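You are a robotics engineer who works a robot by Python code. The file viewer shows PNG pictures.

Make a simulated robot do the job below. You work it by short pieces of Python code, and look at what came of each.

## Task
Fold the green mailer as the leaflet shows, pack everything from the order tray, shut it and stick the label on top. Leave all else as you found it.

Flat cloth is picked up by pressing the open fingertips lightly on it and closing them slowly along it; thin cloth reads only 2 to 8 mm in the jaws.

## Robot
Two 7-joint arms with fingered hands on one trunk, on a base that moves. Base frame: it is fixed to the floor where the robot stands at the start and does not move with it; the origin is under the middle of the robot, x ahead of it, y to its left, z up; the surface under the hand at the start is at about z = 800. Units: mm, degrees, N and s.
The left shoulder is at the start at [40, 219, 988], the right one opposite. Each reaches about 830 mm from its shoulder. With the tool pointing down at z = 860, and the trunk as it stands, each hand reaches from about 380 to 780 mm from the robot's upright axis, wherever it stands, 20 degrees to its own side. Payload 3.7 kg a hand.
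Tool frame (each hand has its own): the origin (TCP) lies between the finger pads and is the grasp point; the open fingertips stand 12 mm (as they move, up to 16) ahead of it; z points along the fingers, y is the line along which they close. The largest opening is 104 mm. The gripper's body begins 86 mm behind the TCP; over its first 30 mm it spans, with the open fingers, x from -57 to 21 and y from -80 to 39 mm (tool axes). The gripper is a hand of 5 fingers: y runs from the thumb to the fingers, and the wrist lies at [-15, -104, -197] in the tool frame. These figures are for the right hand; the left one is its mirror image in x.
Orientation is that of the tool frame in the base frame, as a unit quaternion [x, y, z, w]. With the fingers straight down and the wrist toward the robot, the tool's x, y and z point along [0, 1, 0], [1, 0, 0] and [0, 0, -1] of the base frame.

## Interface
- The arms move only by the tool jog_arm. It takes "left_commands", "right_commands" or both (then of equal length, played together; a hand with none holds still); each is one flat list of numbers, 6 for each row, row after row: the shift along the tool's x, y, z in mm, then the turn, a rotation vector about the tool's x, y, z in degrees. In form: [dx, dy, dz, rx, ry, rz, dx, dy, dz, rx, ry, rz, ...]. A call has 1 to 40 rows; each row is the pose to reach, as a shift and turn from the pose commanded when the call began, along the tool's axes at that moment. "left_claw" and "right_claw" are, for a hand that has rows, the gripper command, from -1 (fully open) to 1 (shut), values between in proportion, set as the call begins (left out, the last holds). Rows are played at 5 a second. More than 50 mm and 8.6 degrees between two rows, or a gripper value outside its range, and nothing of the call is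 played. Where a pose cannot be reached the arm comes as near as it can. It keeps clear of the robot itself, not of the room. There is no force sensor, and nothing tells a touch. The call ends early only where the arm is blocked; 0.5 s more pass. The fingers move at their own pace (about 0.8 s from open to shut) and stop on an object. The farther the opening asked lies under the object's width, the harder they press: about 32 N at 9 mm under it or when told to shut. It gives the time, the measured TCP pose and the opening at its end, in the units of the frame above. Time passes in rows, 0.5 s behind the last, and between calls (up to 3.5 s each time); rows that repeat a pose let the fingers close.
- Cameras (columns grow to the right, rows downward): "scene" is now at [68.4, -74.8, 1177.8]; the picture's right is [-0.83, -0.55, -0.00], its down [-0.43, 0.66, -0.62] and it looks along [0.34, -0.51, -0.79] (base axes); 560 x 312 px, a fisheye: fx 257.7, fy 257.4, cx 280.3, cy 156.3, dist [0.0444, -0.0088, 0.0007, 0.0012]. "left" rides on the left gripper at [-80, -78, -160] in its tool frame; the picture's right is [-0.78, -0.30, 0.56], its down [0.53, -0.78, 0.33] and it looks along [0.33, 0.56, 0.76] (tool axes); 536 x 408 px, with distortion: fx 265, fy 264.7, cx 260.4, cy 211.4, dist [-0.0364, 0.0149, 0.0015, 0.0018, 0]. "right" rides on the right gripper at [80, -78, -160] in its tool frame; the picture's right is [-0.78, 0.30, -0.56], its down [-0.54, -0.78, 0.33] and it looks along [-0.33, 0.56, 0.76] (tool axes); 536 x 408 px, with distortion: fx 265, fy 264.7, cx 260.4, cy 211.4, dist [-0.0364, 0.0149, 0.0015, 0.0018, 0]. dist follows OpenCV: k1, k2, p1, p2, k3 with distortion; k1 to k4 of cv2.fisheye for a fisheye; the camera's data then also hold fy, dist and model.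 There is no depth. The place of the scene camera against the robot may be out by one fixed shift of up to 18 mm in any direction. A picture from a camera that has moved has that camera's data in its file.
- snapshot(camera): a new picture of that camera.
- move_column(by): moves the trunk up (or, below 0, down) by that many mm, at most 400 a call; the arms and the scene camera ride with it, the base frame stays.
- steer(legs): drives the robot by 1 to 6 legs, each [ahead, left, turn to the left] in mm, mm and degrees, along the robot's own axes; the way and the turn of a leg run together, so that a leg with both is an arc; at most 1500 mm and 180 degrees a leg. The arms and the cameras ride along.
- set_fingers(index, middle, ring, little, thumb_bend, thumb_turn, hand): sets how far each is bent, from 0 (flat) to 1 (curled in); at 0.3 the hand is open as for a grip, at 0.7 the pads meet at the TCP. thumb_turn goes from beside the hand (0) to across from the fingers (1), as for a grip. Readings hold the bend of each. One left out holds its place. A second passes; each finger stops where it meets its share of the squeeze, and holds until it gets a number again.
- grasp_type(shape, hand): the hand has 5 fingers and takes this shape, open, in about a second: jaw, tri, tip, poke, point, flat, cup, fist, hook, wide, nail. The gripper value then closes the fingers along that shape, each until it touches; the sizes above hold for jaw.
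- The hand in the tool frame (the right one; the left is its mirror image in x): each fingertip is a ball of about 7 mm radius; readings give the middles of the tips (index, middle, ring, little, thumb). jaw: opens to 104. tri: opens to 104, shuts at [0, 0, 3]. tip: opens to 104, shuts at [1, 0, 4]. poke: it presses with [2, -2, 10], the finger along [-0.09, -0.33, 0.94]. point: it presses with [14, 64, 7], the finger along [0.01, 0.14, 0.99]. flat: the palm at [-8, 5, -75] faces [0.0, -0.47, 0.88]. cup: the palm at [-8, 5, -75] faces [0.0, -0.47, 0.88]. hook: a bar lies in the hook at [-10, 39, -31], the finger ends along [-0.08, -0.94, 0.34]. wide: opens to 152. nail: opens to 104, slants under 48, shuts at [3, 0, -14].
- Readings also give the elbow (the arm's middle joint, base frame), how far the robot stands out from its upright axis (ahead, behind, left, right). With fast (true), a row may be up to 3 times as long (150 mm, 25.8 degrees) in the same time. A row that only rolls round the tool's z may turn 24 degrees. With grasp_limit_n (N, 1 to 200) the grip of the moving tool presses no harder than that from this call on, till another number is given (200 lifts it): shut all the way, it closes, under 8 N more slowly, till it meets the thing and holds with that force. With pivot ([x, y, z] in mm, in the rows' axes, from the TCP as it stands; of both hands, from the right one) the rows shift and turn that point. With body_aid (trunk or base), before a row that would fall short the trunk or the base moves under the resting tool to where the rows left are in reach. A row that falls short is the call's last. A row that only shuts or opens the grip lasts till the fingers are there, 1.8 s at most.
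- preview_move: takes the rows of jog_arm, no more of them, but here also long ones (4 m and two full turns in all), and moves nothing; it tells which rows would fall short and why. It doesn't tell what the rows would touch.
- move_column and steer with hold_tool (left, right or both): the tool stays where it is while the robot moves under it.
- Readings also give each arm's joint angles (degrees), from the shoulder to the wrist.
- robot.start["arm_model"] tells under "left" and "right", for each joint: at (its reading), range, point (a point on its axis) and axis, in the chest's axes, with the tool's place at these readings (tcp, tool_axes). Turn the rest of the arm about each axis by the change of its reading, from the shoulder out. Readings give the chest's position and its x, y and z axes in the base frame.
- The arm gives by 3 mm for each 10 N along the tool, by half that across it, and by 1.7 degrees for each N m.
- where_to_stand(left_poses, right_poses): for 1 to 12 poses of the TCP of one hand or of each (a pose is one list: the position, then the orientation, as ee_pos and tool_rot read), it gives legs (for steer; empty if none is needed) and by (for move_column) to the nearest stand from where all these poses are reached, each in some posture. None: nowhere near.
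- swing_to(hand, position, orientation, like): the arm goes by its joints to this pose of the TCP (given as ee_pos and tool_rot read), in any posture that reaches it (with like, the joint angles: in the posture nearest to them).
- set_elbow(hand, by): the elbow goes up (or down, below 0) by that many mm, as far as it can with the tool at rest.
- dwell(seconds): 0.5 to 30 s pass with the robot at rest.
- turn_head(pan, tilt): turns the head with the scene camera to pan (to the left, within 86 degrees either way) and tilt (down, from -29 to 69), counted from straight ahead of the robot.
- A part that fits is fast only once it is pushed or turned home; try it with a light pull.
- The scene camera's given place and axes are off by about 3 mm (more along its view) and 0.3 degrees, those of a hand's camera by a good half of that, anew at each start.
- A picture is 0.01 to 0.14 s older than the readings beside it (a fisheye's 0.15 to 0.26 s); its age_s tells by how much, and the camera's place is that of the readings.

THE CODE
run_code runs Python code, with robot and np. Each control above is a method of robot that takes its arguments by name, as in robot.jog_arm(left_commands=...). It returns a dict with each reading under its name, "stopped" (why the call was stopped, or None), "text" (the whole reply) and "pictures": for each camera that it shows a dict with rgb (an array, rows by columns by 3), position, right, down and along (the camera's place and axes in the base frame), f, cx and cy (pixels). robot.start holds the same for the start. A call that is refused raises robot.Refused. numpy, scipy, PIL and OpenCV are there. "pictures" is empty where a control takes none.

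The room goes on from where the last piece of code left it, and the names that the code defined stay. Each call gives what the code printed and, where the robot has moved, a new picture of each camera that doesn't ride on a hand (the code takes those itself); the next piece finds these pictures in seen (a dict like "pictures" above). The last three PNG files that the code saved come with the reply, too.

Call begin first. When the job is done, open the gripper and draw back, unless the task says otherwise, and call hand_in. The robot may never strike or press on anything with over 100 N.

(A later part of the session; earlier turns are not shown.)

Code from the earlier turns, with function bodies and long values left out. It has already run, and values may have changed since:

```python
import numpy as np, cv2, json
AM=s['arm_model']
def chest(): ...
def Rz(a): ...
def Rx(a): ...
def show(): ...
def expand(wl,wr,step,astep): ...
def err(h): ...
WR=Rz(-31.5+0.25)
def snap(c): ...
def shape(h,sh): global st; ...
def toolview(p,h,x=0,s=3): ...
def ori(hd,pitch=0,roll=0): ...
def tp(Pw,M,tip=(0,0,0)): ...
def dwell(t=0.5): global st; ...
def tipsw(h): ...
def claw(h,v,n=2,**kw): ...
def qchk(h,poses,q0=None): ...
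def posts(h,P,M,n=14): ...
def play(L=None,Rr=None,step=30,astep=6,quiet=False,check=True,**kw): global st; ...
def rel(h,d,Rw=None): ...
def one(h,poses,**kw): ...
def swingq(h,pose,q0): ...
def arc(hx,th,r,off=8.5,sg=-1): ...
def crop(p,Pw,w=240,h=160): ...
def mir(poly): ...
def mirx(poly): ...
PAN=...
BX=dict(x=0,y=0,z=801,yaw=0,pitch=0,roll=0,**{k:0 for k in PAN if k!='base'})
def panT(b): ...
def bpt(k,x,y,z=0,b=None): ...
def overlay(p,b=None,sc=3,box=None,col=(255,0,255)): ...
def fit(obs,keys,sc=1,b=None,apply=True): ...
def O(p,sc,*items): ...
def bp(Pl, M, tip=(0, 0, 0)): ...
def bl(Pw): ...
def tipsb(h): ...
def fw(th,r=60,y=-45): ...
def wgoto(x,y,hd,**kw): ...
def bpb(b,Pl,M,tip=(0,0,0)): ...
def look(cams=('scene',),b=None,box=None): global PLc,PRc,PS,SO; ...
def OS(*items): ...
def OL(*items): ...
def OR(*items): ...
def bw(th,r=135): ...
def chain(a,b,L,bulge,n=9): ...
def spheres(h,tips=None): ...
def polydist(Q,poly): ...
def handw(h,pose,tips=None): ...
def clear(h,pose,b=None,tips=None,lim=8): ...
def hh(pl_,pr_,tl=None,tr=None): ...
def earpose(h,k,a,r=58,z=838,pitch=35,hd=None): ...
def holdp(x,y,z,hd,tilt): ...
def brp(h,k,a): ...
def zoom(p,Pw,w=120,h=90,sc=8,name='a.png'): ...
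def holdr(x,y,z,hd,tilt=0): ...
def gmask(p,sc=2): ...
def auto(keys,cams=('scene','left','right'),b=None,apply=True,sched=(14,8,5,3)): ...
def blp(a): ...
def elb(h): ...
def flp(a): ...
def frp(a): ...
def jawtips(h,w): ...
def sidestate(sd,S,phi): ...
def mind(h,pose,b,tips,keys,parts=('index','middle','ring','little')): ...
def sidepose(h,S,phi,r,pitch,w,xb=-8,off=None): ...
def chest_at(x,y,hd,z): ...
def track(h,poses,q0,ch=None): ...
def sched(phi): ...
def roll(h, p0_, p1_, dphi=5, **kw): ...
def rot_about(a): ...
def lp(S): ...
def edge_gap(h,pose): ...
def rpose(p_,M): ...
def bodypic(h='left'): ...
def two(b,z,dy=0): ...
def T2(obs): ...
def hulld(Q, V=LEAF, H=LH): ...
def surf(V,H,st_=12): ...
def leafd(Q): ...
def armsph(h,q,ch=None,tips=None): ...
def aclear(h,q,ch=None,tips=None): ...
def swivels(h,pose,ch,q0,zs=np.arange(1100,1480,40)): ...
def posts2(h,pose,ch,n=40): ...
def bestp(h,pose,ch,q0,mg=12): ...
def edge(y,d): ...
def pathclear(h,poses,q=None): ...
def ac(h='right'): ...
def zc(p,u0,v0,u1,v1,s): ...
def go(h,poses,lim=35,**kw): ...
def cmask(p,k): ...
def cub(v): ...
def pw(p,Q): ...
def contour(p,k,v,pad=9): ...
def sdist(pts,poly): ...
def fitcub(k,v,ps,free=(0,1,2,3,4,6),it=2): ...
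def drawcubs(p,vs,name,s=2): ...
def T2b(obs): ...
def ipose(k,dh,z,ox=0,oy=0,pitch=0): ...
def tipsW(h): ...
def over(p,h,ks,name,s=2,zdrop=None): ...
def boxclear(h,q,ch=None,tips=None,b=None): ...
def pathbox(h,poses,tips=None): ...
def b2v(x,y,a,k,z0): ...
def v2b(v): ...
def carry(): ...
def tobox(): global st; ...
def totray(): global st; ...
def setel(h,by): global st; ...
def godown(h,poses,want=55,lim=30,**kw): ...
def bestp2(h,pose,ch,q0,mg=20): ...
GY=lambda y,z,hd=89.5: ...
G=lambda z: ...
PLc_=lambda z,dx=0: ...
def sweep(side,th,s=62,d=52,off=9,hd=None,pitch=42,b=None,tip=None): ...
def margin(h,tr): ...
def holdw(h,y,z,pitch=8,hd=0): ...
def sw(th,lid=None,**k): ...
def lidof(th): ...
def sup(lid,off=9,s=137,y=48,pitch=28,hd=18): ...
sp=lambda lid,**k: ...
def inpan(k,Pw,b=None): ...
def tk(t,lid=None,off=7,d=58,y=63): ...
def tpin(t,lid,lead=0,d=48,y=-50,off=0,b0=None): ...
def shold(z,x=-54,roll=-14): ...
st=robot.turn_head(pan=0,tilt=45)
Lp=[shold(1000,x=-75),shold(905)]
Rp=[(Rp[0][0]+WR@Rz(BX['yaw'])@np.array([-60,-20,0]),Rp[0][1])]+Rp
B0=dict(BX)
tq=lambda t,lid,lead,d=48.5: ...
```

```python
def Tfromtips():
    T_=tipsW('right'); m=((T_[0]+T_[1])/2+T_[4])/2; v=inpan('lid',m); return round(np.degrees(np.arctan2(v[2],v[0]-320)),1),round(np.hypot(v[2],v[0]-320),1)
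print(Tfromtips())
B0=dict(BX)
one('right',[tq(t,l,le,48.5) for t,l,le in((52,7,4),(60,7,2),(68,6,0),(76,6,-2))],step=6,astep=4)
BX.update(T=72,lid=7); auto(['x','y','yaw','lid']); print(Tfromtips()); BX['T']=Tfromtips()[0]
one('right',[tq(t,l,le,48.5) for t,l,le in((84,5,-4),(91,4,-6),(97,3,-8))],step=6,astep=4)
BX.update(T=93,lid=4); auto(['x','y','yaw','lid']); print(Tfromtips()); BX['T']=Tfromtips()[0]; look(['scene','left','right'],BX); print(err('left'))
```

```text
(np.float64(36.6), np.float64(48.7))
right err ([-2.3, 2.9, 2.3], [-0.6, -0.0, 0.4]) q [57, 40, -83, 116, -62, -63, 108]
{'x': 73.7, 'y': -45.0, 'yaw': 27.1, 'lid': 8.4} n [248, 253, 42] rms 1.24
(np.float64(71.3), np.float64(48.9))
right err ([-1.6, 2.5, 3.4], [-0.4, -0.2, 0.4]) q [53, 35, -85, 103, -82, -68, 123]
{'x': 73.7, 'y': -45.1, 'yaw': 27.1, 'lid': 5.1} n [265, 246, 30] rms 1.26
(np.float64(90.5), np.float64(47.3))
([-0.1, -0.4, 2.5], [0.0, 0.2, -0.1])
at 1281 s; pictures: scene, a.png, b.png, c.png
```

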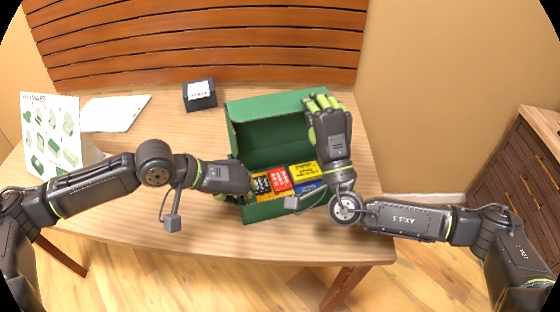

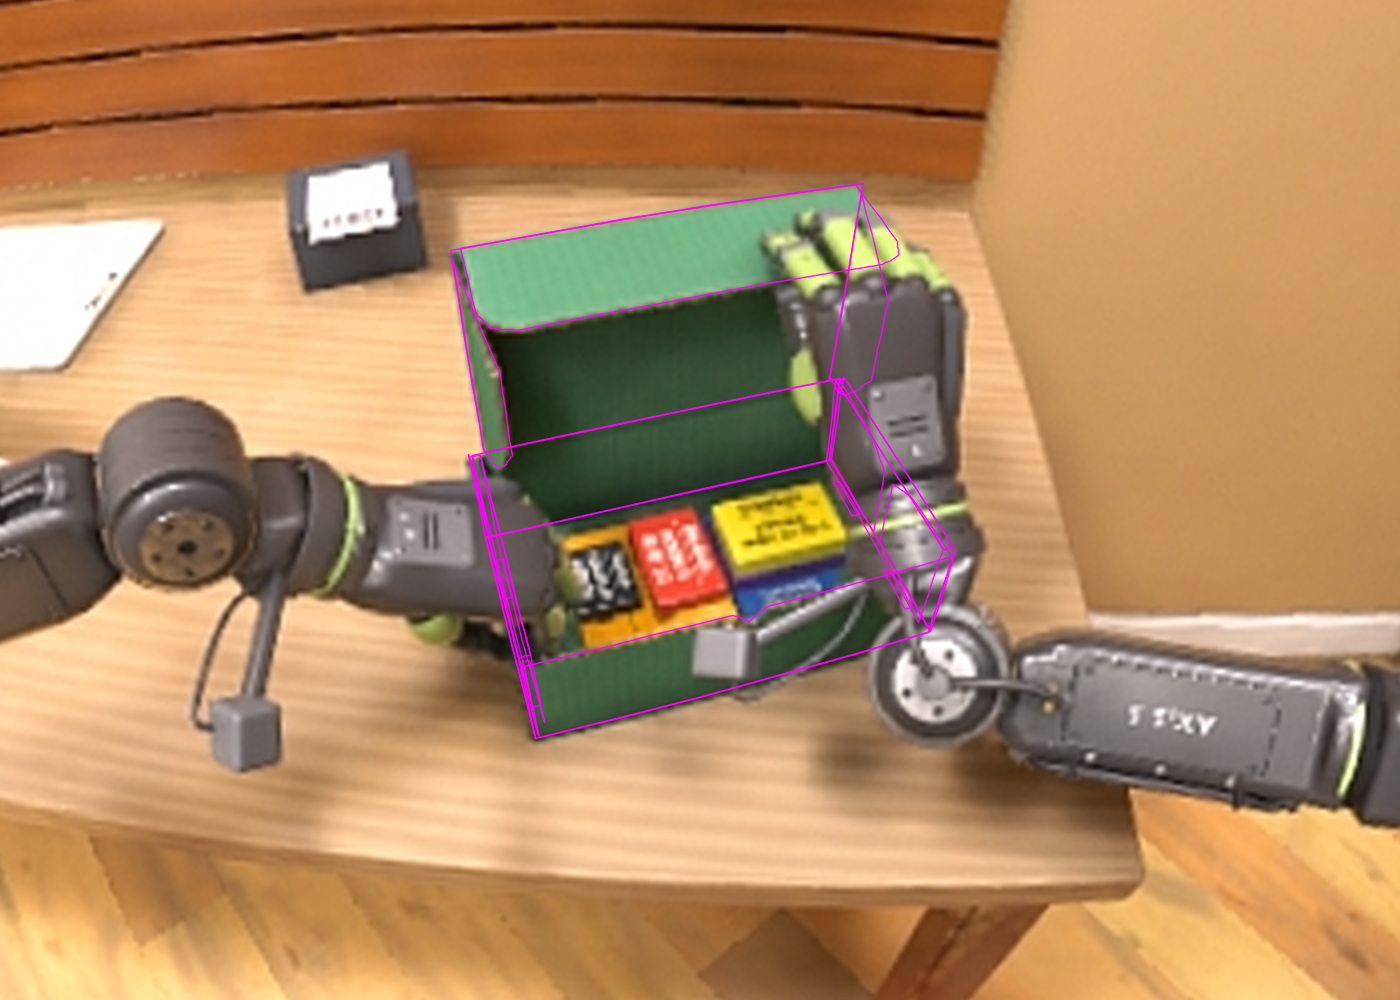

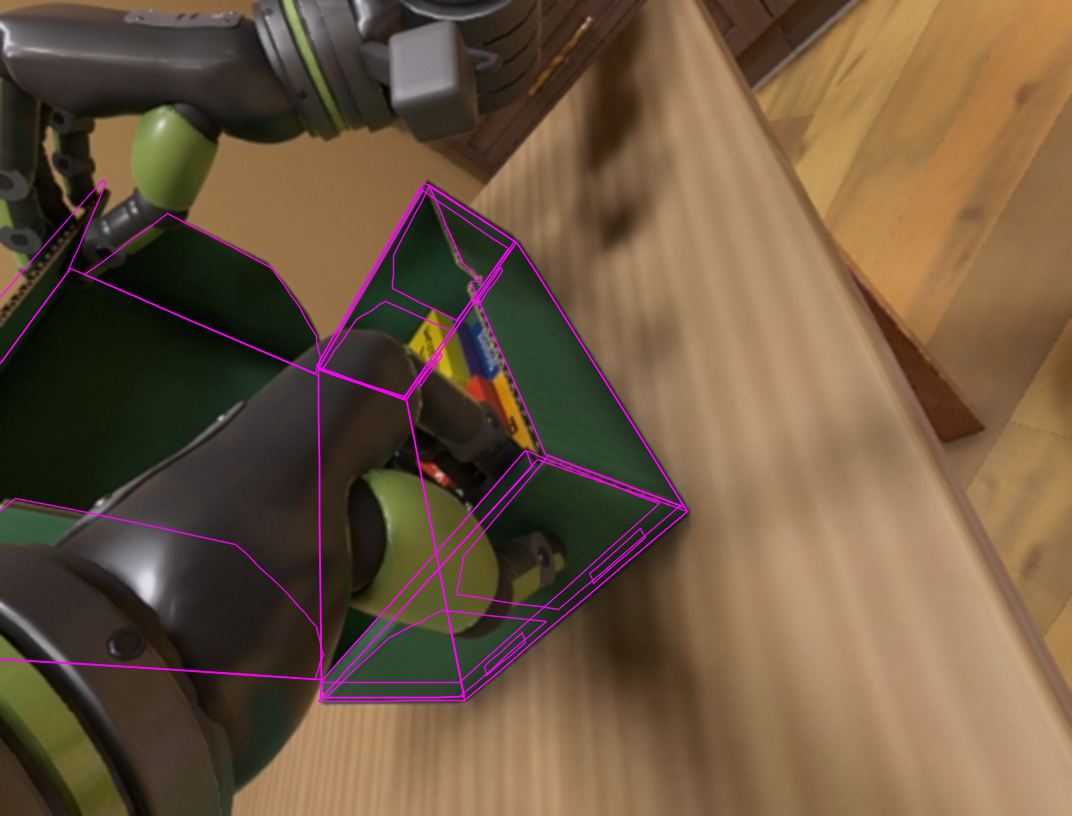

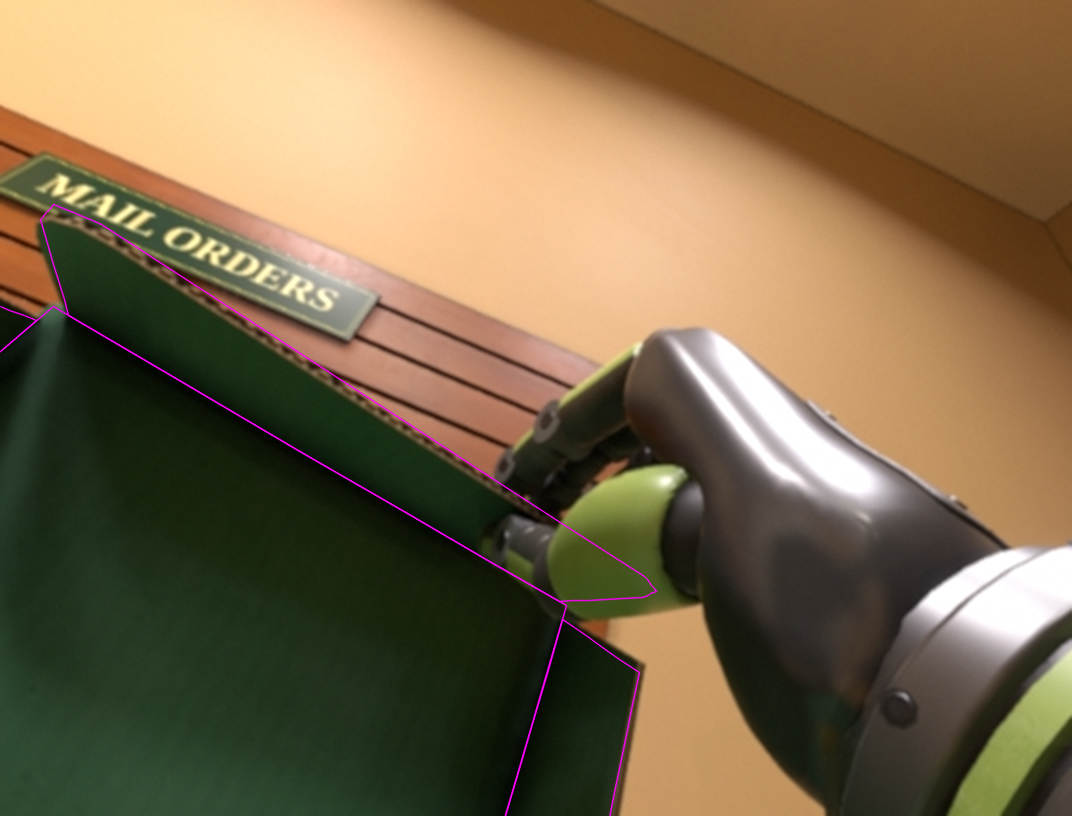

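```python
one('right',[tq(104,3,-13,48.5)],step=6,astep=4); print(Tfromtips()); pT1=snap('scene')
one('right',[tq(t,l,le,48.5) for t,l,le in((95,4,-8),(85,5,-5),(75,6,-2),(65,7,0),(57,8,0))],step=8,astep=5)
claw('right',1-50/52,4)
one('right',[tpin(57,8,0,d=100,b0=B0)[0]],step=15); dwell(1)
BX.update(T=55,lid=7); auto(['x','y','yaw','lid','T']); look(['scene','left','right'],BX)
```

```text
right err ([-1.0, 2.4, 3.7], [-0.2, -0.5, 0.2]) q [52, 34, -85, 100, -86, -70, 126]
(np.float64(97.3), np.float64(46.2))
right err ([-1.3, 1.3, -2.3], [-0.4, 0.3, 0.2]) q [64, 42, -79, 124, -31, -62, 91]
right err ([0.7, 2.5, -1.6], [0.0, 0.3, -0.1]) q [64, 46, -78, 134, -28, -68, 87]
{'x': 73.4, 'y': -45.5, 'yaw': 26.7, 'lid': 8.9, 'T': 55.2} n [333, 265, 22] rms 0.98
at 1288 s; pictures: scene, a.png, b.png, c.png
```

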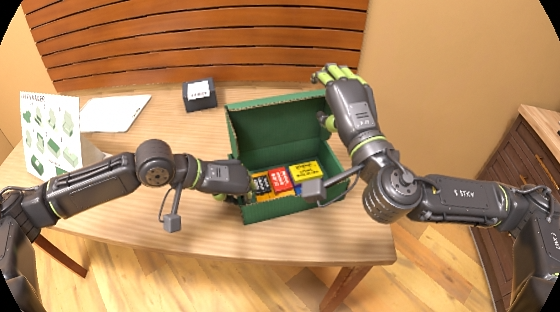

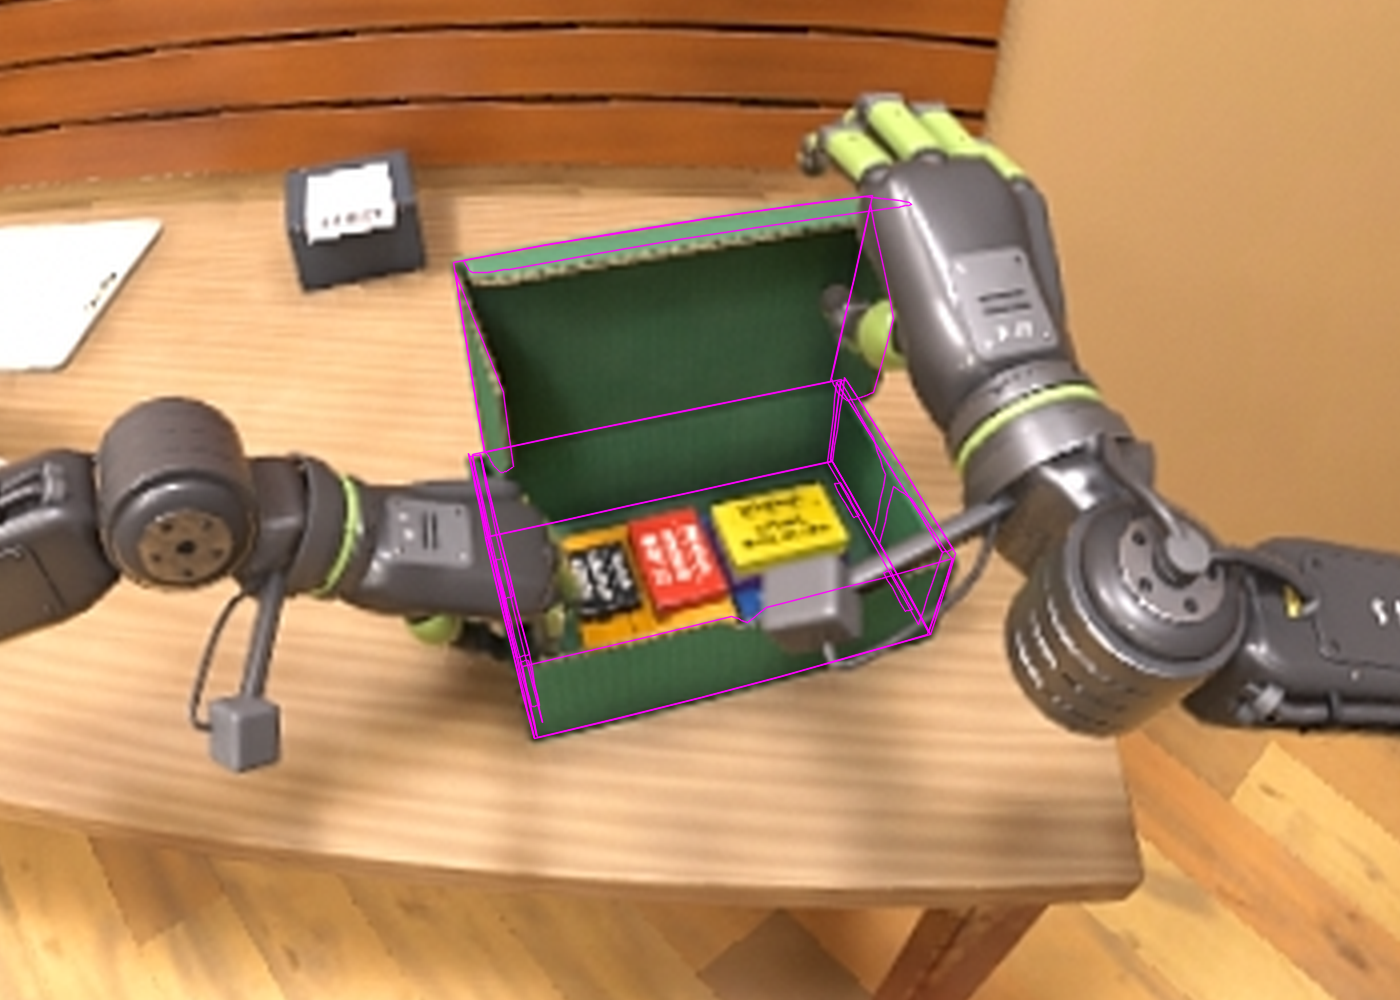

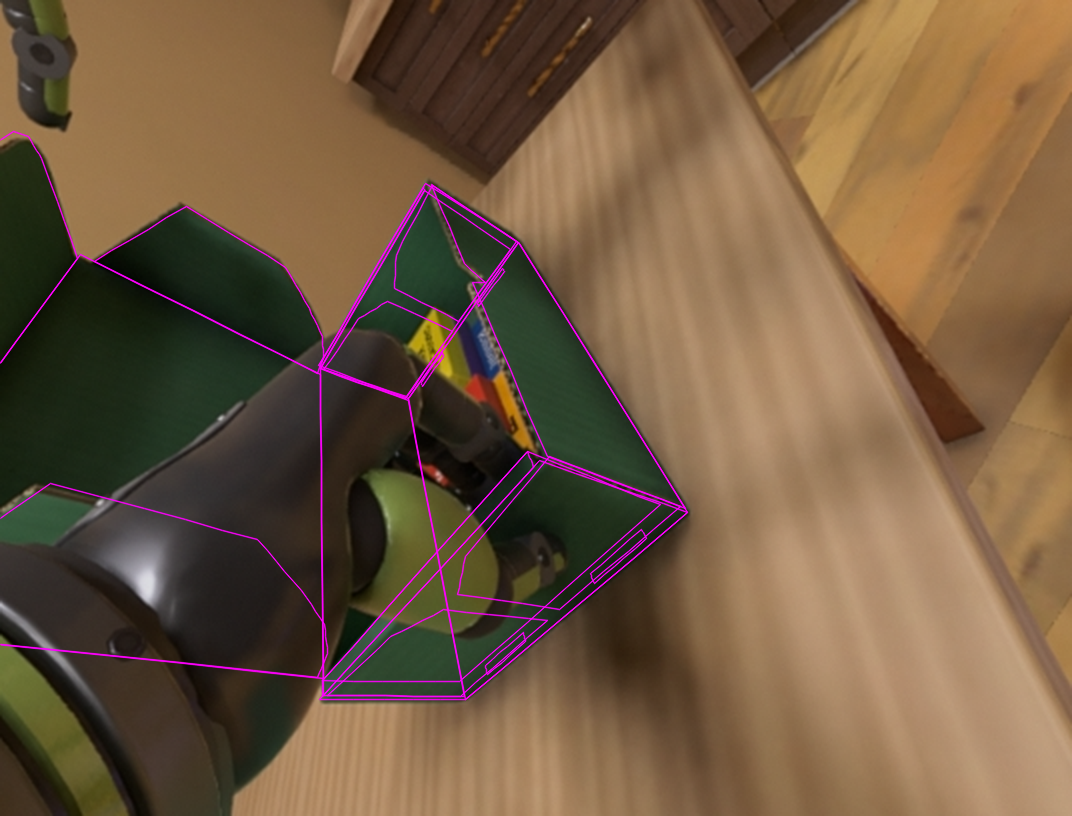

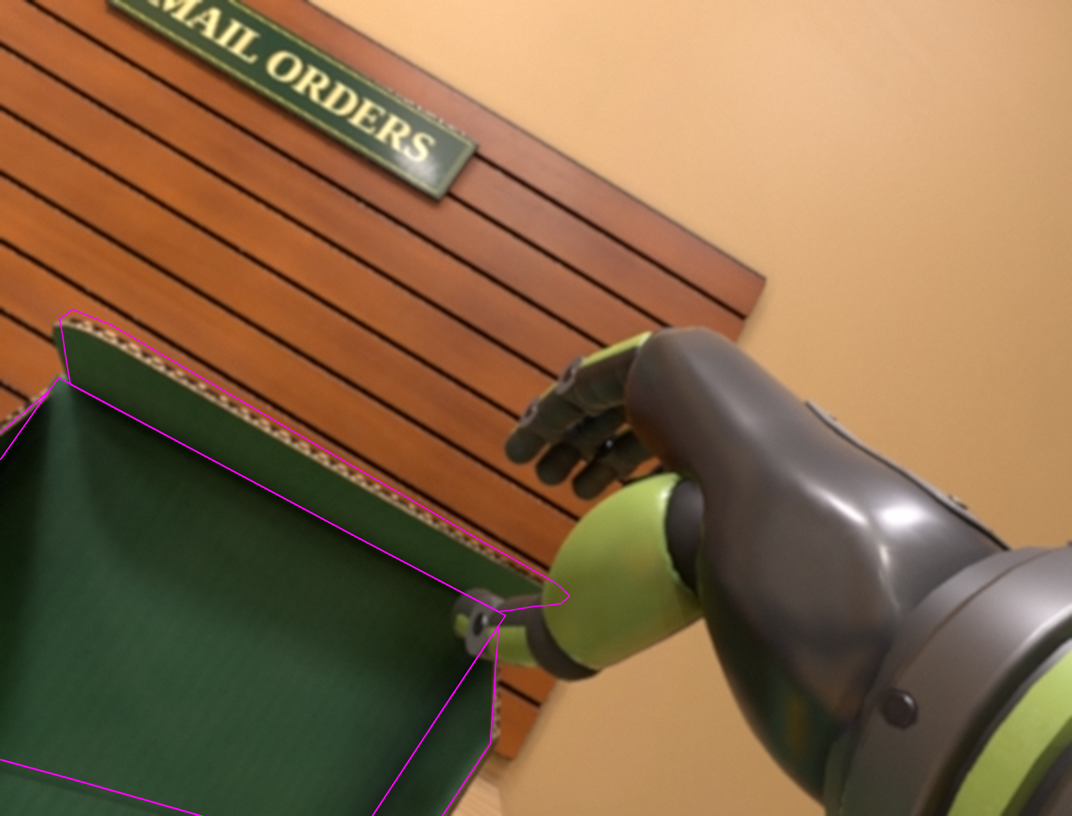

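```python
BX.update(T=58,lid=8.5)
one('left',[rel('left',[0,0,4])]); claw('left',1-36/52,4); one('left',[shold(905)],step=12); go('left',[bp([-40,250,960],ori(-90,15))])
one('right',[bp([-70,-20,1130],ori(0,20))])
shape('left','point'); dwell(1); PTL=np.array(st['left_fingertips']); print(PTL[0])
claw('right',1-58/52,3); JT=np.array(st['right_fingertips']); print(JT)
auto(['x','y','yaw','lid','T'])
def bstop(x=91,y=70,z=862,hd=-104,pitch=24): return bp([x,y,z],ori(hd,pitch),PTL[0])
print(clear('left',bstop(),BX,PTL,lim=14))
def cgr(lid,t,b_,pitch,off=9,y=55):
    b=dict(BX,lid=lid,T=t); return tp(bpt('T',320+b_,y,-off,b),Rz(b['yaw'])@ori(0,pitch),JT[4]),b
KF=[(9,58,52,-12),(11,80,50,-8),(14,100,48,-5),(30,104,47,6),(45,106,45,14),(56,107,44,18),(62,107,44,21),(70,107,44,29)]
for k in KF:
    ps,b=cgr(*k); print(k,clear('right',ps,b,JT,lim=14),hh(bstop(),ps,PTL,JT))
print(track('right',[cgr(*k)[0] for k in KF],st['right_joint angles'])); print(track('left',[bstop()],st['left_joint angles']))
```

```text
left err ([0.8, 1.4, -0.9], [0.2, 0.2, -0.2]) q [63, 53, -77, 116, 75, -42, -24]
left err ([0.2, 1.2, 0.1], [-0.1, -0.0, -0.0]) q [67, 54, -74, 121, 71, -48, -12]
left err ([1.0, 2.7, -1.7], [-0.2, -0.3, -0.4]) q [65, 75, -64, 112, 120, -54, -48]
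left (('leaf', 'fore', 200), ('wall', 'little', 578)) elbow [-404.  415. 1106.]
right err ([-0.0, 3.4, -0.9], [-0.2, -0.1, -0.0]) q [93, 36, -64, 126, 54, -91, 66]
[-14.4  62.4  -0.4]
[[  6.   36.    3.5]
 [-11.6  37.1   4.6]
 [-27.6  36.3  -0.1]
 [-42.6  39.4 -11.1]
 [ -0.1 -37.2   2.3]]
{'x': 72.1, 'y': -43.5, 'yaw': 26.5, 'lid': 8.2, 'T': 57.5} n [431, 247, 298] rms 1.11
B/indexT:-0 B/index:1 lid/index:4 B/thumb:4 BL/thumb:5 SL/thumb:6 B/thumbT:6 lid/thumb:7 lid/thumbT:7 IL/thumb:8 DL/thumb:9 lid/indexT:10 PL/thumb:11 DL/thumbT:11 IL/thumbT:14 BL/thumbT:14
(9, 58, 52, -12) T/thumbT:0 T/thumb:9 (133, 'palm', 'indexT')
(11, 80, 50, -8) T/thumbT:0 T/thumb:12 lid/indexT:13 lid/middleT:14 T/indexT:14 (122, 'palm', 'indexT')
(14, 100, 48, -5) T/thumbT:0 lid/indexT:12 T/thumb:12 lid/middleT:12 lid/ringT:13 (110, 'index', 'indexT')
(30, 104, 47, 6) T/thumbT:0 lid/indexT:10 lid/middleT:11 T/thumb:12 lid/ringT:12 (111, 'index', 'indexT')
(45, 106, 45, 14) T/thumbT:0 lid/indexT:8 lid/middleT:9 lid/ringT:10 T/thumb:11 (111, 'index', 'indexT')
(56, 107, 44, 18) T/thumbT:0 lid/indexT:4 lid/middleT:4 lid/ringT:7 T/thumb:11 lid/index:12 (107, 'index', 'indexT')
(62, 107, 44, 21) T/thumbT:0 lid/indexT:2 lid/middleT:2 lid/ringT:4 lid/index:10 T/thumb:10 lid/middle:13 lid/littleT:14 (106, 'index', 'indexT')
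(70, 107, 44, 29) T/thumbT:0 lid/indexT:2 lid/middleT:2 lid/ringT:4 F/thumbT:6 lid/index:10 T/thumb:10 F/thumb:12 lid/middle:13 lid/littleT:14 (107, 'index', 'indexT')
[([93, 2, -68, 65, 66, -93, 42], 0.1), ([90, 7, -69, 76, 62, -91, 48], 0.0), ([87, 9, -71, 82, 59, -89, 51], 0.0), ([81, 17, -73, 103, 46, -87, 63], 0.0), ([76, 21, -77, 115, 32, -86, 71], 0.0), ([72, 23, -81, 120, 22, -86, 75], 0.0), ([69, 24, -84, 122, 16, -85, 78], 0.0), ([64, 25, -89, 124, 0, -83, 82], 0.0)]
[([67, 21, -63, 29, 126, -78, -95], 0.6)]
at 1301 s; pictures: scene
```

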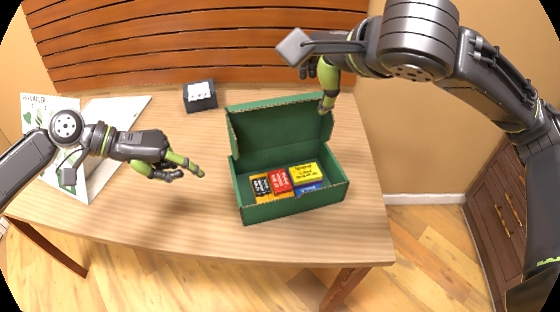

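```python
print(PTL, JT)
show()
look(('scene','left','right'))
```

```text
[[-14.4  62.4  -0.4]
 [ 10.5  -6.9 -57.2]
 [ 23.6 -10.4 -62.3]
 [ 36.3  -9.5 -67. ]
 [-17.5  30.8 -26.9]] [[  6.   36.    3.5]
 [-11.6  37.1   4.6]
 [-27.6  36.3  -0.1]
 [-42.6  39.4 -11.1]
 [ -0.1 -37.2   2.3]]
left [290.8, -156.7, 958.8] [0.99, -0.041, -0.007, 0.132] w 0.1 q [64.2, 74.6, -64.6, 112.5, 120.4, -53.4, -48.8] elb [143.3, 230.6, 1109.0]
right [238.2, -423.0, 1128.5] [0.723, 0.668, 0.117, 0.129] w 58.1 q [93.3, 35.8, -64.4, 125.9, 54.1, -91.0, 66.1] elb [-29.7, -680.7, 1173.8]
t 1301.0 base [-170.9, -205.2, -21.5] chest [-171.1, -206.2, 1146.8] stopped None
at 1301 s; pictures: a.png, b.png, c.png
```

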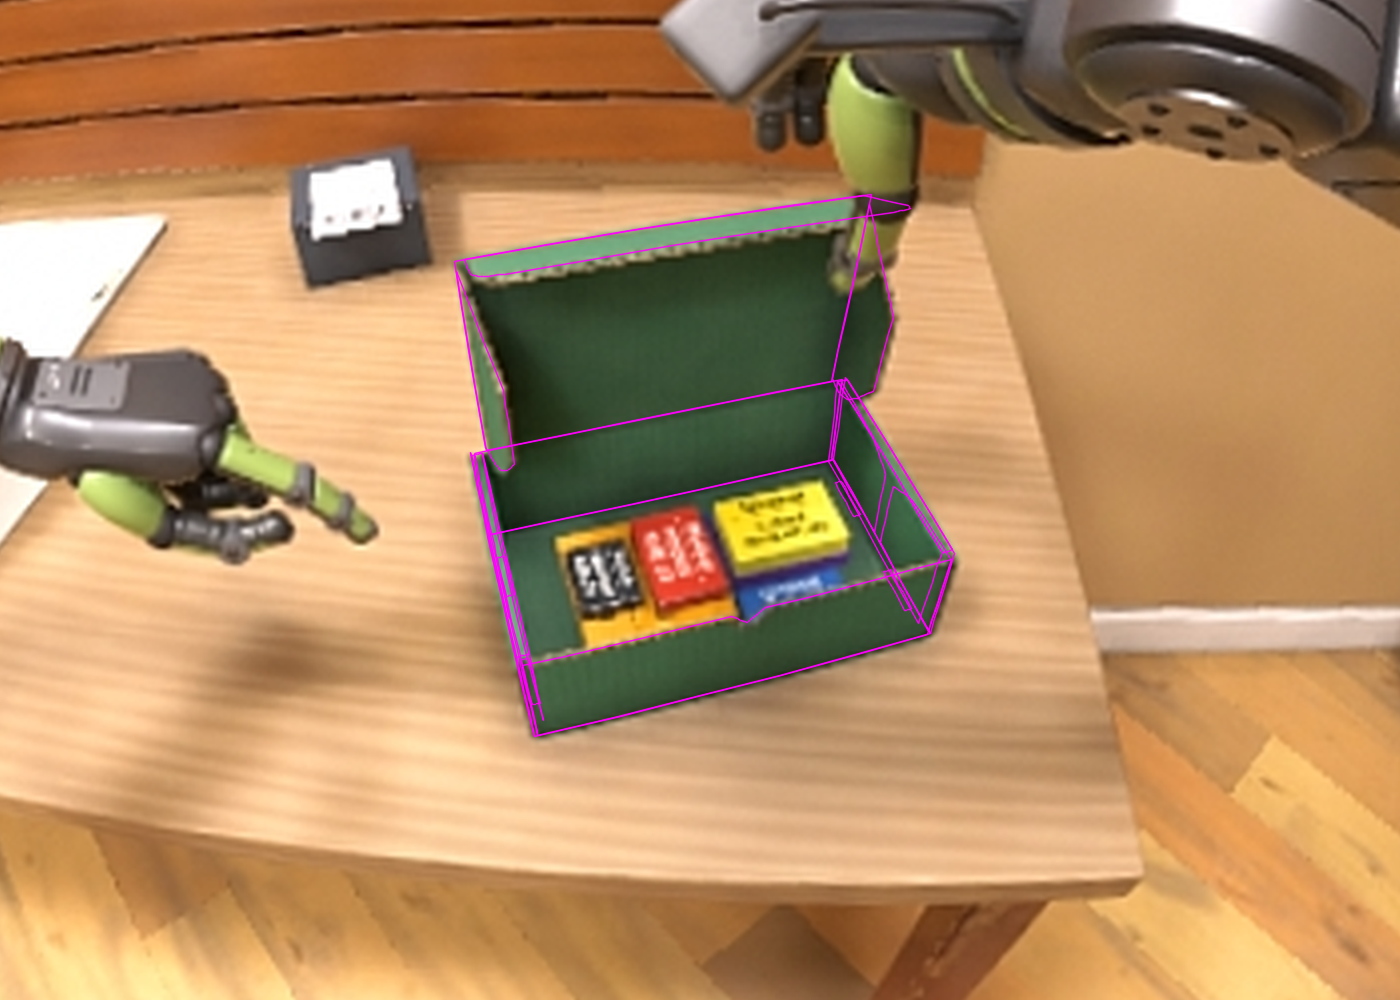

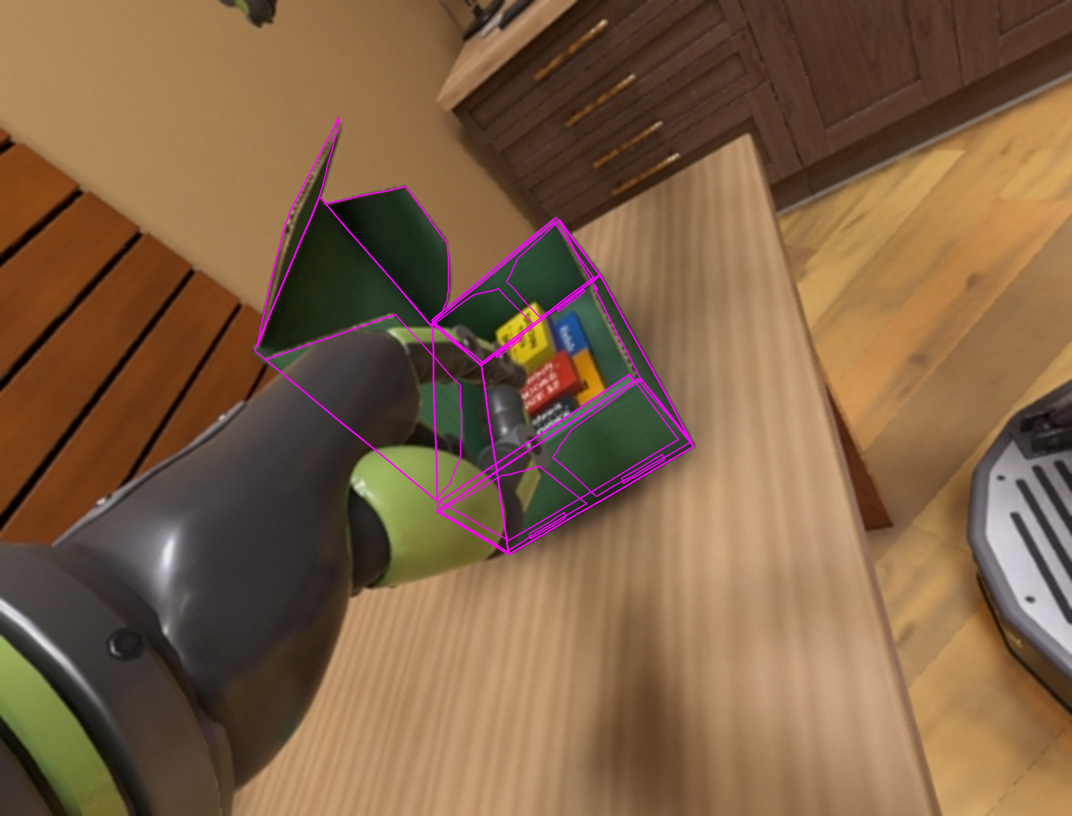

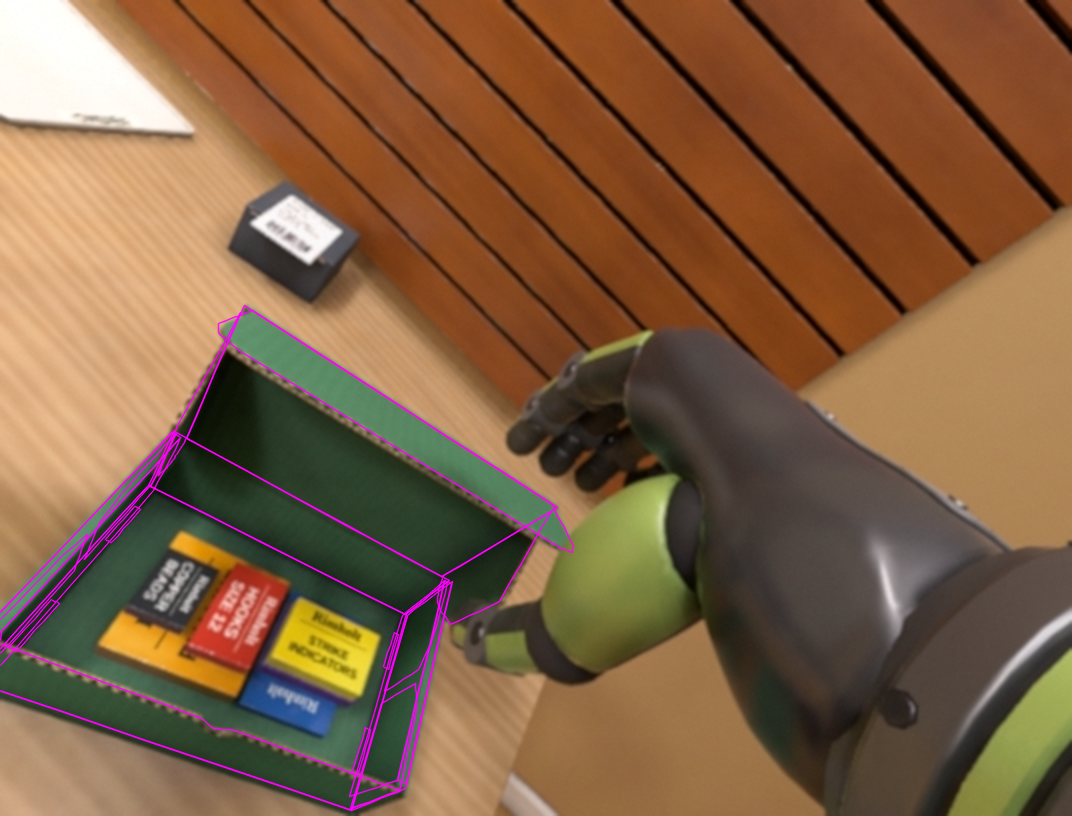

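```python
print(PAN)
for (x,y,hd) in [(-445,-119,9.8),(-400,-105,9.8),(-400,-90,5),(-390,-100,0)]:
    try:
        ch=chest_at(x,y,hd,1150)
    except Exception as e:
        print(e); break
    L=[bp([40,260,950],ori(-100,20),PTL[0]),bstop(130,200,900,-108),bstop(100,70,862,-108),bstop(hd=-108)]
    print((x,y,hd)); print(' L',track('left',L,st['left_joint angles'],ch))
    Rr=[cgr(*k)[0] for k in KF]
    print(' R',track('right',Rr,st['right_joint angles'],ch))
```

```text
{'base': (None, None, None, [(82, 128), (-82, 128), (-82, -128), (82, -128)]), 'F': ('base', (-82, 0), (0, 1), [(-82, 126), (-159, 126), (-159, 10), (-149, 0), (-159, -10), (-159, -126), (-82, -126)]), 'B': ('base', (82, 0), (0, -1), [(82, 126), (160, 126), (160, -126), (82, -126)]), 'FL': ('F', (0, 126), (1, 0), [(-85, 126), (-85, 203), (-142, 203), (-154, 180), (-158, 126)]), 'FR': ('F', (0, -126), (-1, 0), [(-85, -126), (-85, -203), (-142, -203), (-154, -180), (-158, -126)]), 'BL': ('B', (0, 126), (1, 0), [(85, 126), (85, 203), (142, 203), (154, 180), (158, 126)]), 'BR': ('B', (0, -126), (-1, 0), [(85, -126), (85, -203), (142, -203), (154, -180), (158, -126)]), 'lid': ('B', (160, 0), (0, -1), [(160, 118), (320, 118), (320, -118), (160, -118)]), 'DL': ('lid', (0, 118), (1, 0), [(163, 118), (168, 135), (180, 152), (200, 168), (228, 187), (289, 187), (313, 118)]), 'DR': ('lid', (0, -118), (-1, 0), [(163, -118), (168, -135), (180, -152), (200, -168), (228, -187), (289, -187), (313, -118)]), 'T': ('lid', (320, 0), (0, -1), [(320, 113), (375, 113), (387, 108), (392, 96), (392, -96), (387, -108), (375, -113), (320, -113)]), 'SL': ('base', (0, 128), (1, 0), [(82, 128), (82, 208), (-82, 208), (-82, 128)]), 'SR': ('base', (0, -128), (-1, 0), [(82, -128), (82, -208), (-82, -208), (-82, -128)]), 'PL': ('SL',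 (0, 208), (1, 0), [(79, 208), (79, 215), (-79, 215), (-79, 208)]), 'PR': ('SR', (0, -208), (-1, 0), [(79, -208), (79, -215), (-79, -215), (-79, -208)]), 'IL': ('PL', (0, 215), (1, 0), [(79, 215), (76, 289), (-76, 289), (-79, 215)]), 'IR': ('PR', (0, -215), (-1, 0), [(79, -215), (76, -289), (-76, -289), (-79, -215)])}
(-445, -119, 9.8)
 L [([63, 61, -61, 71, 132, -79, -82], 0.1), ([75, 25, -65, 10, 127, -95, -109], 18.8), ([71, 13, -65, 10, 127, -85, -105], 8.9), ([71, 13, -65, 10, 127, -86, -105], 3.7)]
 R [([93, 2, -68, 65, 66, -93, 42], 0.1), ([89, 7, -69, 76, 62, -91, 48], 0.0), ([87, 9, -71, 83, 58, -89, 51], 0.0), ([81, 17, -73, 103, 45, -87, 63], 0.0), ([75, 21, -78, 115, 32, -86, 71], 0.0), ([71, 23, -81, 120, 22, -85, 75], 0.0), ([69, 24, -84, 121, 15, -84, 78], 0.0), ([64, 25, -89, 124, -1, -83, 82], 0.0)]
(-400, -105, 9.8)
 L [([58, 70, -61, 85, 135, -73, -81], 0.1), ([69, 36, -65, 33, 131, -92, -101], 0.3), ([64, 28, -67, 44, 129, -75, -93], 0.1), ([63, 30, -67, 49, 129, -73, -91], 0.0)]
 R [([92, 7, -69, 80, 68, -96, 51], 0.1), ([89, 11, -70, 89, 64, -94, 56], 0.0), ([87, 13, -72, 95, 60, -92, 59], 0.0), ([82, 19, -75, 114, 46, -92, 71], 0.0), ([77, 22, -80, 125, 31, -92, 78], 0.0), ([73, 23, -85, 129, 21, -92, 82], 0.0), ([70, 24, -89, 130, 14, -92, 84], 0.0), ([66, 25, -96, 132, -3, -91, 88], 0.0)]
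(-400, -90, 5)
 L [([56, 78, -63, 92, 140, -67, -82], 0.1), ([65, 47, -66, 48, 136, -85, -97], 0.2), ([62, 37, -69, 55, 132, -69, -90], 0.0), ([61, 39, -69, 59, 132, -67, -89], 0.0)]
 R [([92, 4, -69, 78, 68, -95, 48], 0.1), ([89, 7, -70, 87, 64, -93, 53], 0.0), ([87, 10, -72, 93, 60, -91, 56], 0.0), ([81, 16, -75, 112, 46, -90, 68], 0.0), ([76, 20, -80, 123, 32, -89, 75], 0.0), ([72, 22, -85, 127, 21, -89, 78], 0.0), ([69, 23, -88, 129, 14, -88, 80], 0.0), ([65, 24, -94, 131, -3, -87, 85], 0.0)]
(-390, -100, 0)
 L [([58, 90, -71, 95, 148, -65, -89], 0.1), ([63, 60, -73, 56, 144, -81, -99], 0.1), ([62, 49, -75, 65, 141, -63, -92], 0.0), ([61, 51, -75, 68, 141, -62, -91], 0.0)]
 R [([93, -4, -69, 73, 68, -94, 46], 0.1), ([90, 0, -71, 83, 64, -92, 52], 0.0), ([87, 2, -72, 89, 60, -90, 55], 0.0), ([82, 9, -76, 108, 46, -89, 67], 0.0), ([77, 13, -81, 120, 32, -88, 74], 0.0), ([73, 15, -86, 124, 22, -88, 78], 0.0), ([70, 16, -90, 126, 15, -87, 80], 0.0), ([66, 17, -96, 128, -2, -86, 85], 0.0)]
at 1301 s; pictures: none, as the robot has not moved
```

```python
wgoto(-402,-90,5,hold_tool='both'); show(); ac('left'); ac('right')
print(AM['left']['range'])
L=[bp([60,260,940],ori(-100,22),PTL[0]),bstop(120,200,900,-108),bstop(110,130,868,-108),bstop(100,70,862,-108)]
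for r in pathbox('left',L,PTL): print(r)
print(clear('left',bstop(hd=-108),tips=PTL,lim=12)); print(clear('left',bstop(hd=-112),tips=PTL,lim=12))
```

```text
base [-121.0, -201.5, -26.3] None
W [-404.  -90.    0.] 4.9
left [291.1, -156.1, 958.7] [0.991, -0.041, -0.004, 0.129] w 0.1 q [59.9, 88.7, -64.6, 127.4, 120.7, -44.3, -45.5] elb [173.0, 246.4, 1141.1]
right [238.8, -424.5, 1128.4] [0.724, 0.668, 0.116, 0.127] w 58.1 q [93.5, 34.8, -62.0, 132.1, 57.3, -93.2, 68.5] elb [-13.6, -685.7, 1174.7]
t 1303.8 base [-121.0, -201.5, -26.3] chest [-119.9, -203.5, 1145.5] stopped None
left (('leaf', 'fore', 201), ('wall', 'palm', 581)) elbow [-385.  446. 1141.]
right (('leaf', 'indexT', 555), ('wall', 'littleT', 520)) elbow [ -61. -448. 1175.]
[[-66.0, 170.0], [-23.0, 147.0], [-147.0, 147.0], [2.0, 144.0], [-164.0, 164.0], [-115.0, 115.0], [-172.0, 172.0]]
(((95, 'DL', 'indexT'), 254), 0.0, [59, 87, -65, 120, 127, -47, -56])
(((103, 'DL', 'indexT'), 268), 0.0, [58, 85, -65, 112, 133, -52, -65])
(((113, 'DL', 'indexT'), 280), 0.0, [57, 82, -64, 104, 137, -57, -73])
(((124, 'DL', 'indexT'), 296), 0.0, [57, 78, -64, 94, 140, -63, -80])
(((134, 'lid', 'indexT'), 314), 0.0, [57, 74, -64, 84, 141, -70, -85])
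(((118, 'lid', 'indexT'), 302), 0.0, [59, 68, -64, 78, 139, -73, -87])
(((101, 'SL', 'indexT'), 292), 0.0, [60, 62, -65, 71, 138, -76, -89])
(((86, 'SL', 'indexT'), 283), 0.0, [62, 56, -65, 62, 137, -79, -91])
(((75, 'SL', 'indexT'), 273), 0.0, [64, 49, -66, 52, 136, -83, -95])
(((52, 'SL', 'indexT'), 251), 0.0, [63, 47, -67, 53, 136, -80, -94])
(((32, 'SL', 'indexT'), 230), 0.0, [63, 45, -67, 53, 135, -78, -94])
(((19, 'B', 'indexT'), 208), 0.0, [62, 42, -68, 53, 134, -75, -93])
(((16, 'B', 'indexT'), 190), 0.0, [62, 41, -68, 54, 134, -73, -92])
(((12, 'B', 'indexT'), 172), 0.0, [62, 39, -69, 54, 133, -71, -91])
(((9, 'B', 'indexT'), 153), 0.0, [63, 37, -69, 54, 132, -69, -90])
B/indexT:-0 B/index:2 lid/index:4 B/thumb:8 BL/thumb:9 B/thumbT:9 SL/thumb:10 lid/thumb:10 lid/thumbT:10 lid/indexT:10 DL/thumb:12
B/indexT:-0 B/index:2 lid/index:5 lid/indexT:10 B/thumb:12 B/thumbT:12
at 1304 s; pictures: scene
```

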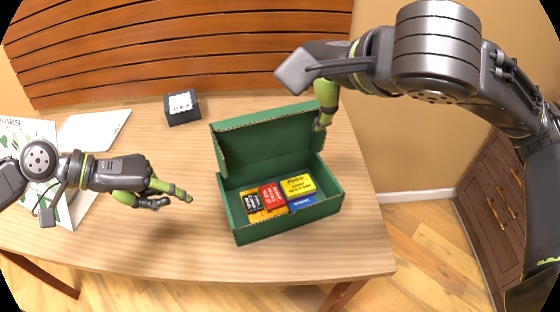

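```python
go('left',L)
look(('scene','left'))
print(bl(tipsW('left')[0]).round(1))
auto(['x','y','yaw'],apply=False)
```

```text
Traceback (most recent call last):
  File "code196", line 2, in <module>
    go('left',L)
    ~~^^^^^^^^^^
  File "code116", line 7, in go
    if m[0]<lim or w_<15: raise RuntimeError('too near: %s wall %s'%(m,w_))
                          ^^^^^^^^^^^^^^^^^^^^^^^^^^^^^^^^^^^^^^^^^^^^^^^^^
RuntimeError: too near: (0, 'fore', 441, 0.0, [60, 62, -65, 71, 138, -76, -89]) wall 363
at 1304 s; pictures: none, as the robot has not moved
```

```python
for r in pathclear('left',expand(L,None,30,6)['left']): print(r)
ch=chest()
for ps in L: print(swivels('left',ps,ch,st['left_joint angles'],zs=np.arange(1100,1400,30)))
```

```text
(165, 'fore', 561, 0.0, [59, 87, -65, 120, 127, -47, -56])
(129, 'fore', 542, 0.0, [58, 85, -65, 112, 133, -52, -65])
(92, 'fore', 523, 0.0, [57, 82, -64, 104, 137, -57, -73])
(56, 'fore', 504, 0.0, [57, 78, -64, 94, 140, -63, -80])
(20, 'fore', 484, 0.0, [57, 74, -64, 84, 141, -70, -85])
(3, 'fore', 462, 0.0, [59, 68, -64, 78, 139, -73, -87])
(0, 'fore', 441, 0.0, [60, 62, -65, 71, 138, -76, -89])
(4, 'fore', 415, 0.0, [62, 56, -65, 62, 137, -79, -91])
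(14, 'fore', 388, 0.0, [64, 49, -66, 52, 136, -83, -95])
(34, 'fore', 383, 0.0, [63, 47, -67, 53, 136, -80, -94])
(55, 'fore', 378, 0.0, [63, 45, -67, 53, 135, -78, -94])
(76, 'fore', 374, 0.0, [62, 42, -68, 53, 134, -75, -93])
(93, 'fore', 370, 0.0, [62, 41, -68, 54, 134, -73, -92])
(109, 'fore', 367, 0.0, [62, 39, -69, 54, 133, -71, -91])
(124, 'fore', 363, 0.0, [63, 37, -69, 54, 132, -69, -90])
[(20, 22, 1100, [60, 74, -67, 84, 142, -69, -86]), (20, 13, 1129, [82, 75, -96, 84, 151, -66, -92]), (20, 6, 1151, [99, 74, -117, 84, 158, -64, -96]), (20, 6, 1152, [99, 74, -117, 84, 158, -64, -96]), (20, 6, 1152, [99, 74, -117, 84, 158, -64, -96]), (20, 6, 1152, [99, 74, -117, 84, 158, -64, -96]), (20, 6, 1152, [99, 74, -117, 84, 158, -64, -96]), (20, 6, 1152, [99, 74, -117, 84, 158, -64, -96]), (20, 6, 1152, [99, 74, -117, 84, 158, -64, -96]), (20, 6, 1152, [99, 74, -117, 84, 158, -64, -96])]
[(13, 7, 1099, [79, 50, -98, 52, 157, -78, -103]), (13, 6, 1100, [79, 50, -98, 52, 158, -78, -104]), (13, 6, 1101, [79, 50, -98, 52, 158, -78, -104]), (13, 6, 1101, [79, 50, -98, 52, 158, -78, -104]), (13, 6, 1101, [79, 50, -99, 52, 158, -78, -104]), (13, 6, 1101, [79, 50, -99, 52, 158, -78, -104]), (13, 6, 1101, [79, 50, -99, 52, 158, -78, -104]), (14, 6, 1101, [79, 50, -99, 52, 158, -78, -104]), (14, 6, 1101, [79, 50, -99, 52, 158, -78, -104]), (14, 6, 1101, [79, 50, -99, 52, 158, -78, -104])]
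[(75, 6, 1083, [76, 44, -98, 53, 158, -69, -103]), (75, 6, 1083, [76, 44, -98, 53, 158, -69, -103]), (75, 6, 1083, [76, 44, -98, 53, 158, -69, -103]), (75, 6, 1083, [76, 44, -98, 53, 158, -69, -103]), (75, 6, 1083, [76, 44, -98, 53, 158, -69, -103]), (75, 6, 1083, [76, 44, -98, 53, 158, -69, -103]), (75, 6, 1083, [76, 44, -98, 53, 158, -69, -103]), (75, 6, 1083, [76, 44, -98, 53, 158, -69, -103]), (75, 6, 1083, [76, 44, -98, 53, 158, -69, -103]), (75, 6, 1083, [76, 44, -98, 53, 158, -69, -103])]
[(120, 6, 1078, [76, 38, -99, 54, 158, -63, -100]), (120, 6, 1078, [76, 38, -99, 54, 158, -63, -100]), (120, 6, 1078, [76, 38, -99, 54, 158, -63, -100]), (120, 6, 1078, [76, 38, -99, 54, 158, -63, -100]), (120, 6, 1079, [76, 38, -99, 54, 158, -63, -100]), (120, 6, 1079, [76, 38, -99, 54, 158, -63, -100]), (120, 6, 1079, [76, 38, -99, 55, 158, -63, -100]), (120, 6, 1079, [76, 38, -99, 55, 158, -63, -100]), (120, 6, 1079, [76, 38, -99, 55, 158, -63, -100]), (120, 6, 1079, [76, 38, -99, 55, 158, -63, -100])]
at 1304 s; pictures: none, as the robot has not moved
```

```python
L=[bp([20,190,920],ori(-98,20),PTL[0]),bstop(85,165,885,-106),bstop(112,135,870,-108),bstop(104,70,862,-110)]
A=pathclear('left',expand(L,None,30,6)['left']); B=pathbox('left',L,PTL)
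for a,b in zip(A,B): print(a[:2],b)
```

```text
(173, 'fore') (((83, 'DL', 'indexT'), 239), 0.0, [59, 85, -65, 121, 124, -46, -53])
(144, 'fore') (((78, 'DL', 'indexT'), 238), 0.0, [57, 81, -66, 115, 127, -48, -60])
(117, 'fore') (((73, 'PL', 'indexT'), 235), 0.0, [56, 78, -65, 108, 130, -50, -67])
(91, 'fore') (((65, 'PL', 'indexT'), 236), 0.0, [55, 73, -65, 100, 133, -54, -73])
(73, 'fore') (((52, 'PL', 'indexT'), 231), 0.0, [55, 67, -65, 91, 134, -59, -78])
(62, 'fore') (((39, 'SL', 'indexT'), 228), 0.0, [56, 60, -65, 80, 135, -65, -83])
(55, 'fore') (((29, 'SL', 'indexT'), 229), 0.0, [58, 53, -65, 68, 135, -71, -89])
(62, 'fore') (((19, 'SL', 'indexT'), 221), 0.0, [60, 48, -66, 61, 134, -73, -91])
(72, 'fore') (((22, 'B', 'indexT'), 213), 0.0, [62, 43, -66, 53, 133, -76, -93])
(90, 'fore') (((18, 'B', 'indexT'), 193), 0.0, [62, 40, -67, 52, 133, -75, -92])
(108, 'fore') (((16, 'B', 'indexT'), 174), 0.0, [63, 37, -67, 51, 132, -74, -92])
(127, 'fore') (((13, 'B', 'indexT'), 154), 0.0, [63, 34, -68, 49, 131, -74, -92])
at 1304 s; pictures: none, as the robot has not moved
```

```python
for ps in L: go('left',[ps],lim=35,step=22)
look(('scene','left'))
print(bl(tipsW('left')[0]).round(1))
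auto(['x','y','yaw'],apply=False)
```

```text
left err ([-0.6, -1.0, 1.1], [-0.0, -0.0, 0.0]) q [54, 74, -65, 100, 133, -54, -74]
left (('leaf', 'fore', 90), ('wall', 'palm', 501)) elbow [-321.  436. 1090.]
left err ([0.2, -1.6, 0.4], [0.2, 0.0, -0.0]) q [58, 54, -65, 68, 135, -71, -89]
left (('leaf', 'fore', 53), ('wall', 'fore', 416)) elbow [-230.  389. 1049.]
left err ([0.3, -1.5, -0.7], [0.1, -0.0, -0.0]) q [61, 43, -65, 53, 133, -76, -93]
left (('leaf', 'fore', 71), ('wall', 'fore', 372)) elbow [-181.  351. 1034.]
left err ([1.1, -2.7, 1.0], [-0.0, -0.2, -0.1]) q [63, 34, -67, 49, 131, -74, -92]
left (('leaf', 'fore', 126), ('wall', 'fore', 350)) elbow [-155.  315. 1031.]
[105.1  67.5 863. ]
{'x': 71.5, 'y': -44.8, 'yaw': 26.7} n [440, 77, 303] rms 1.15
at 1310 s; pictures: scene, a.png, b.png
```

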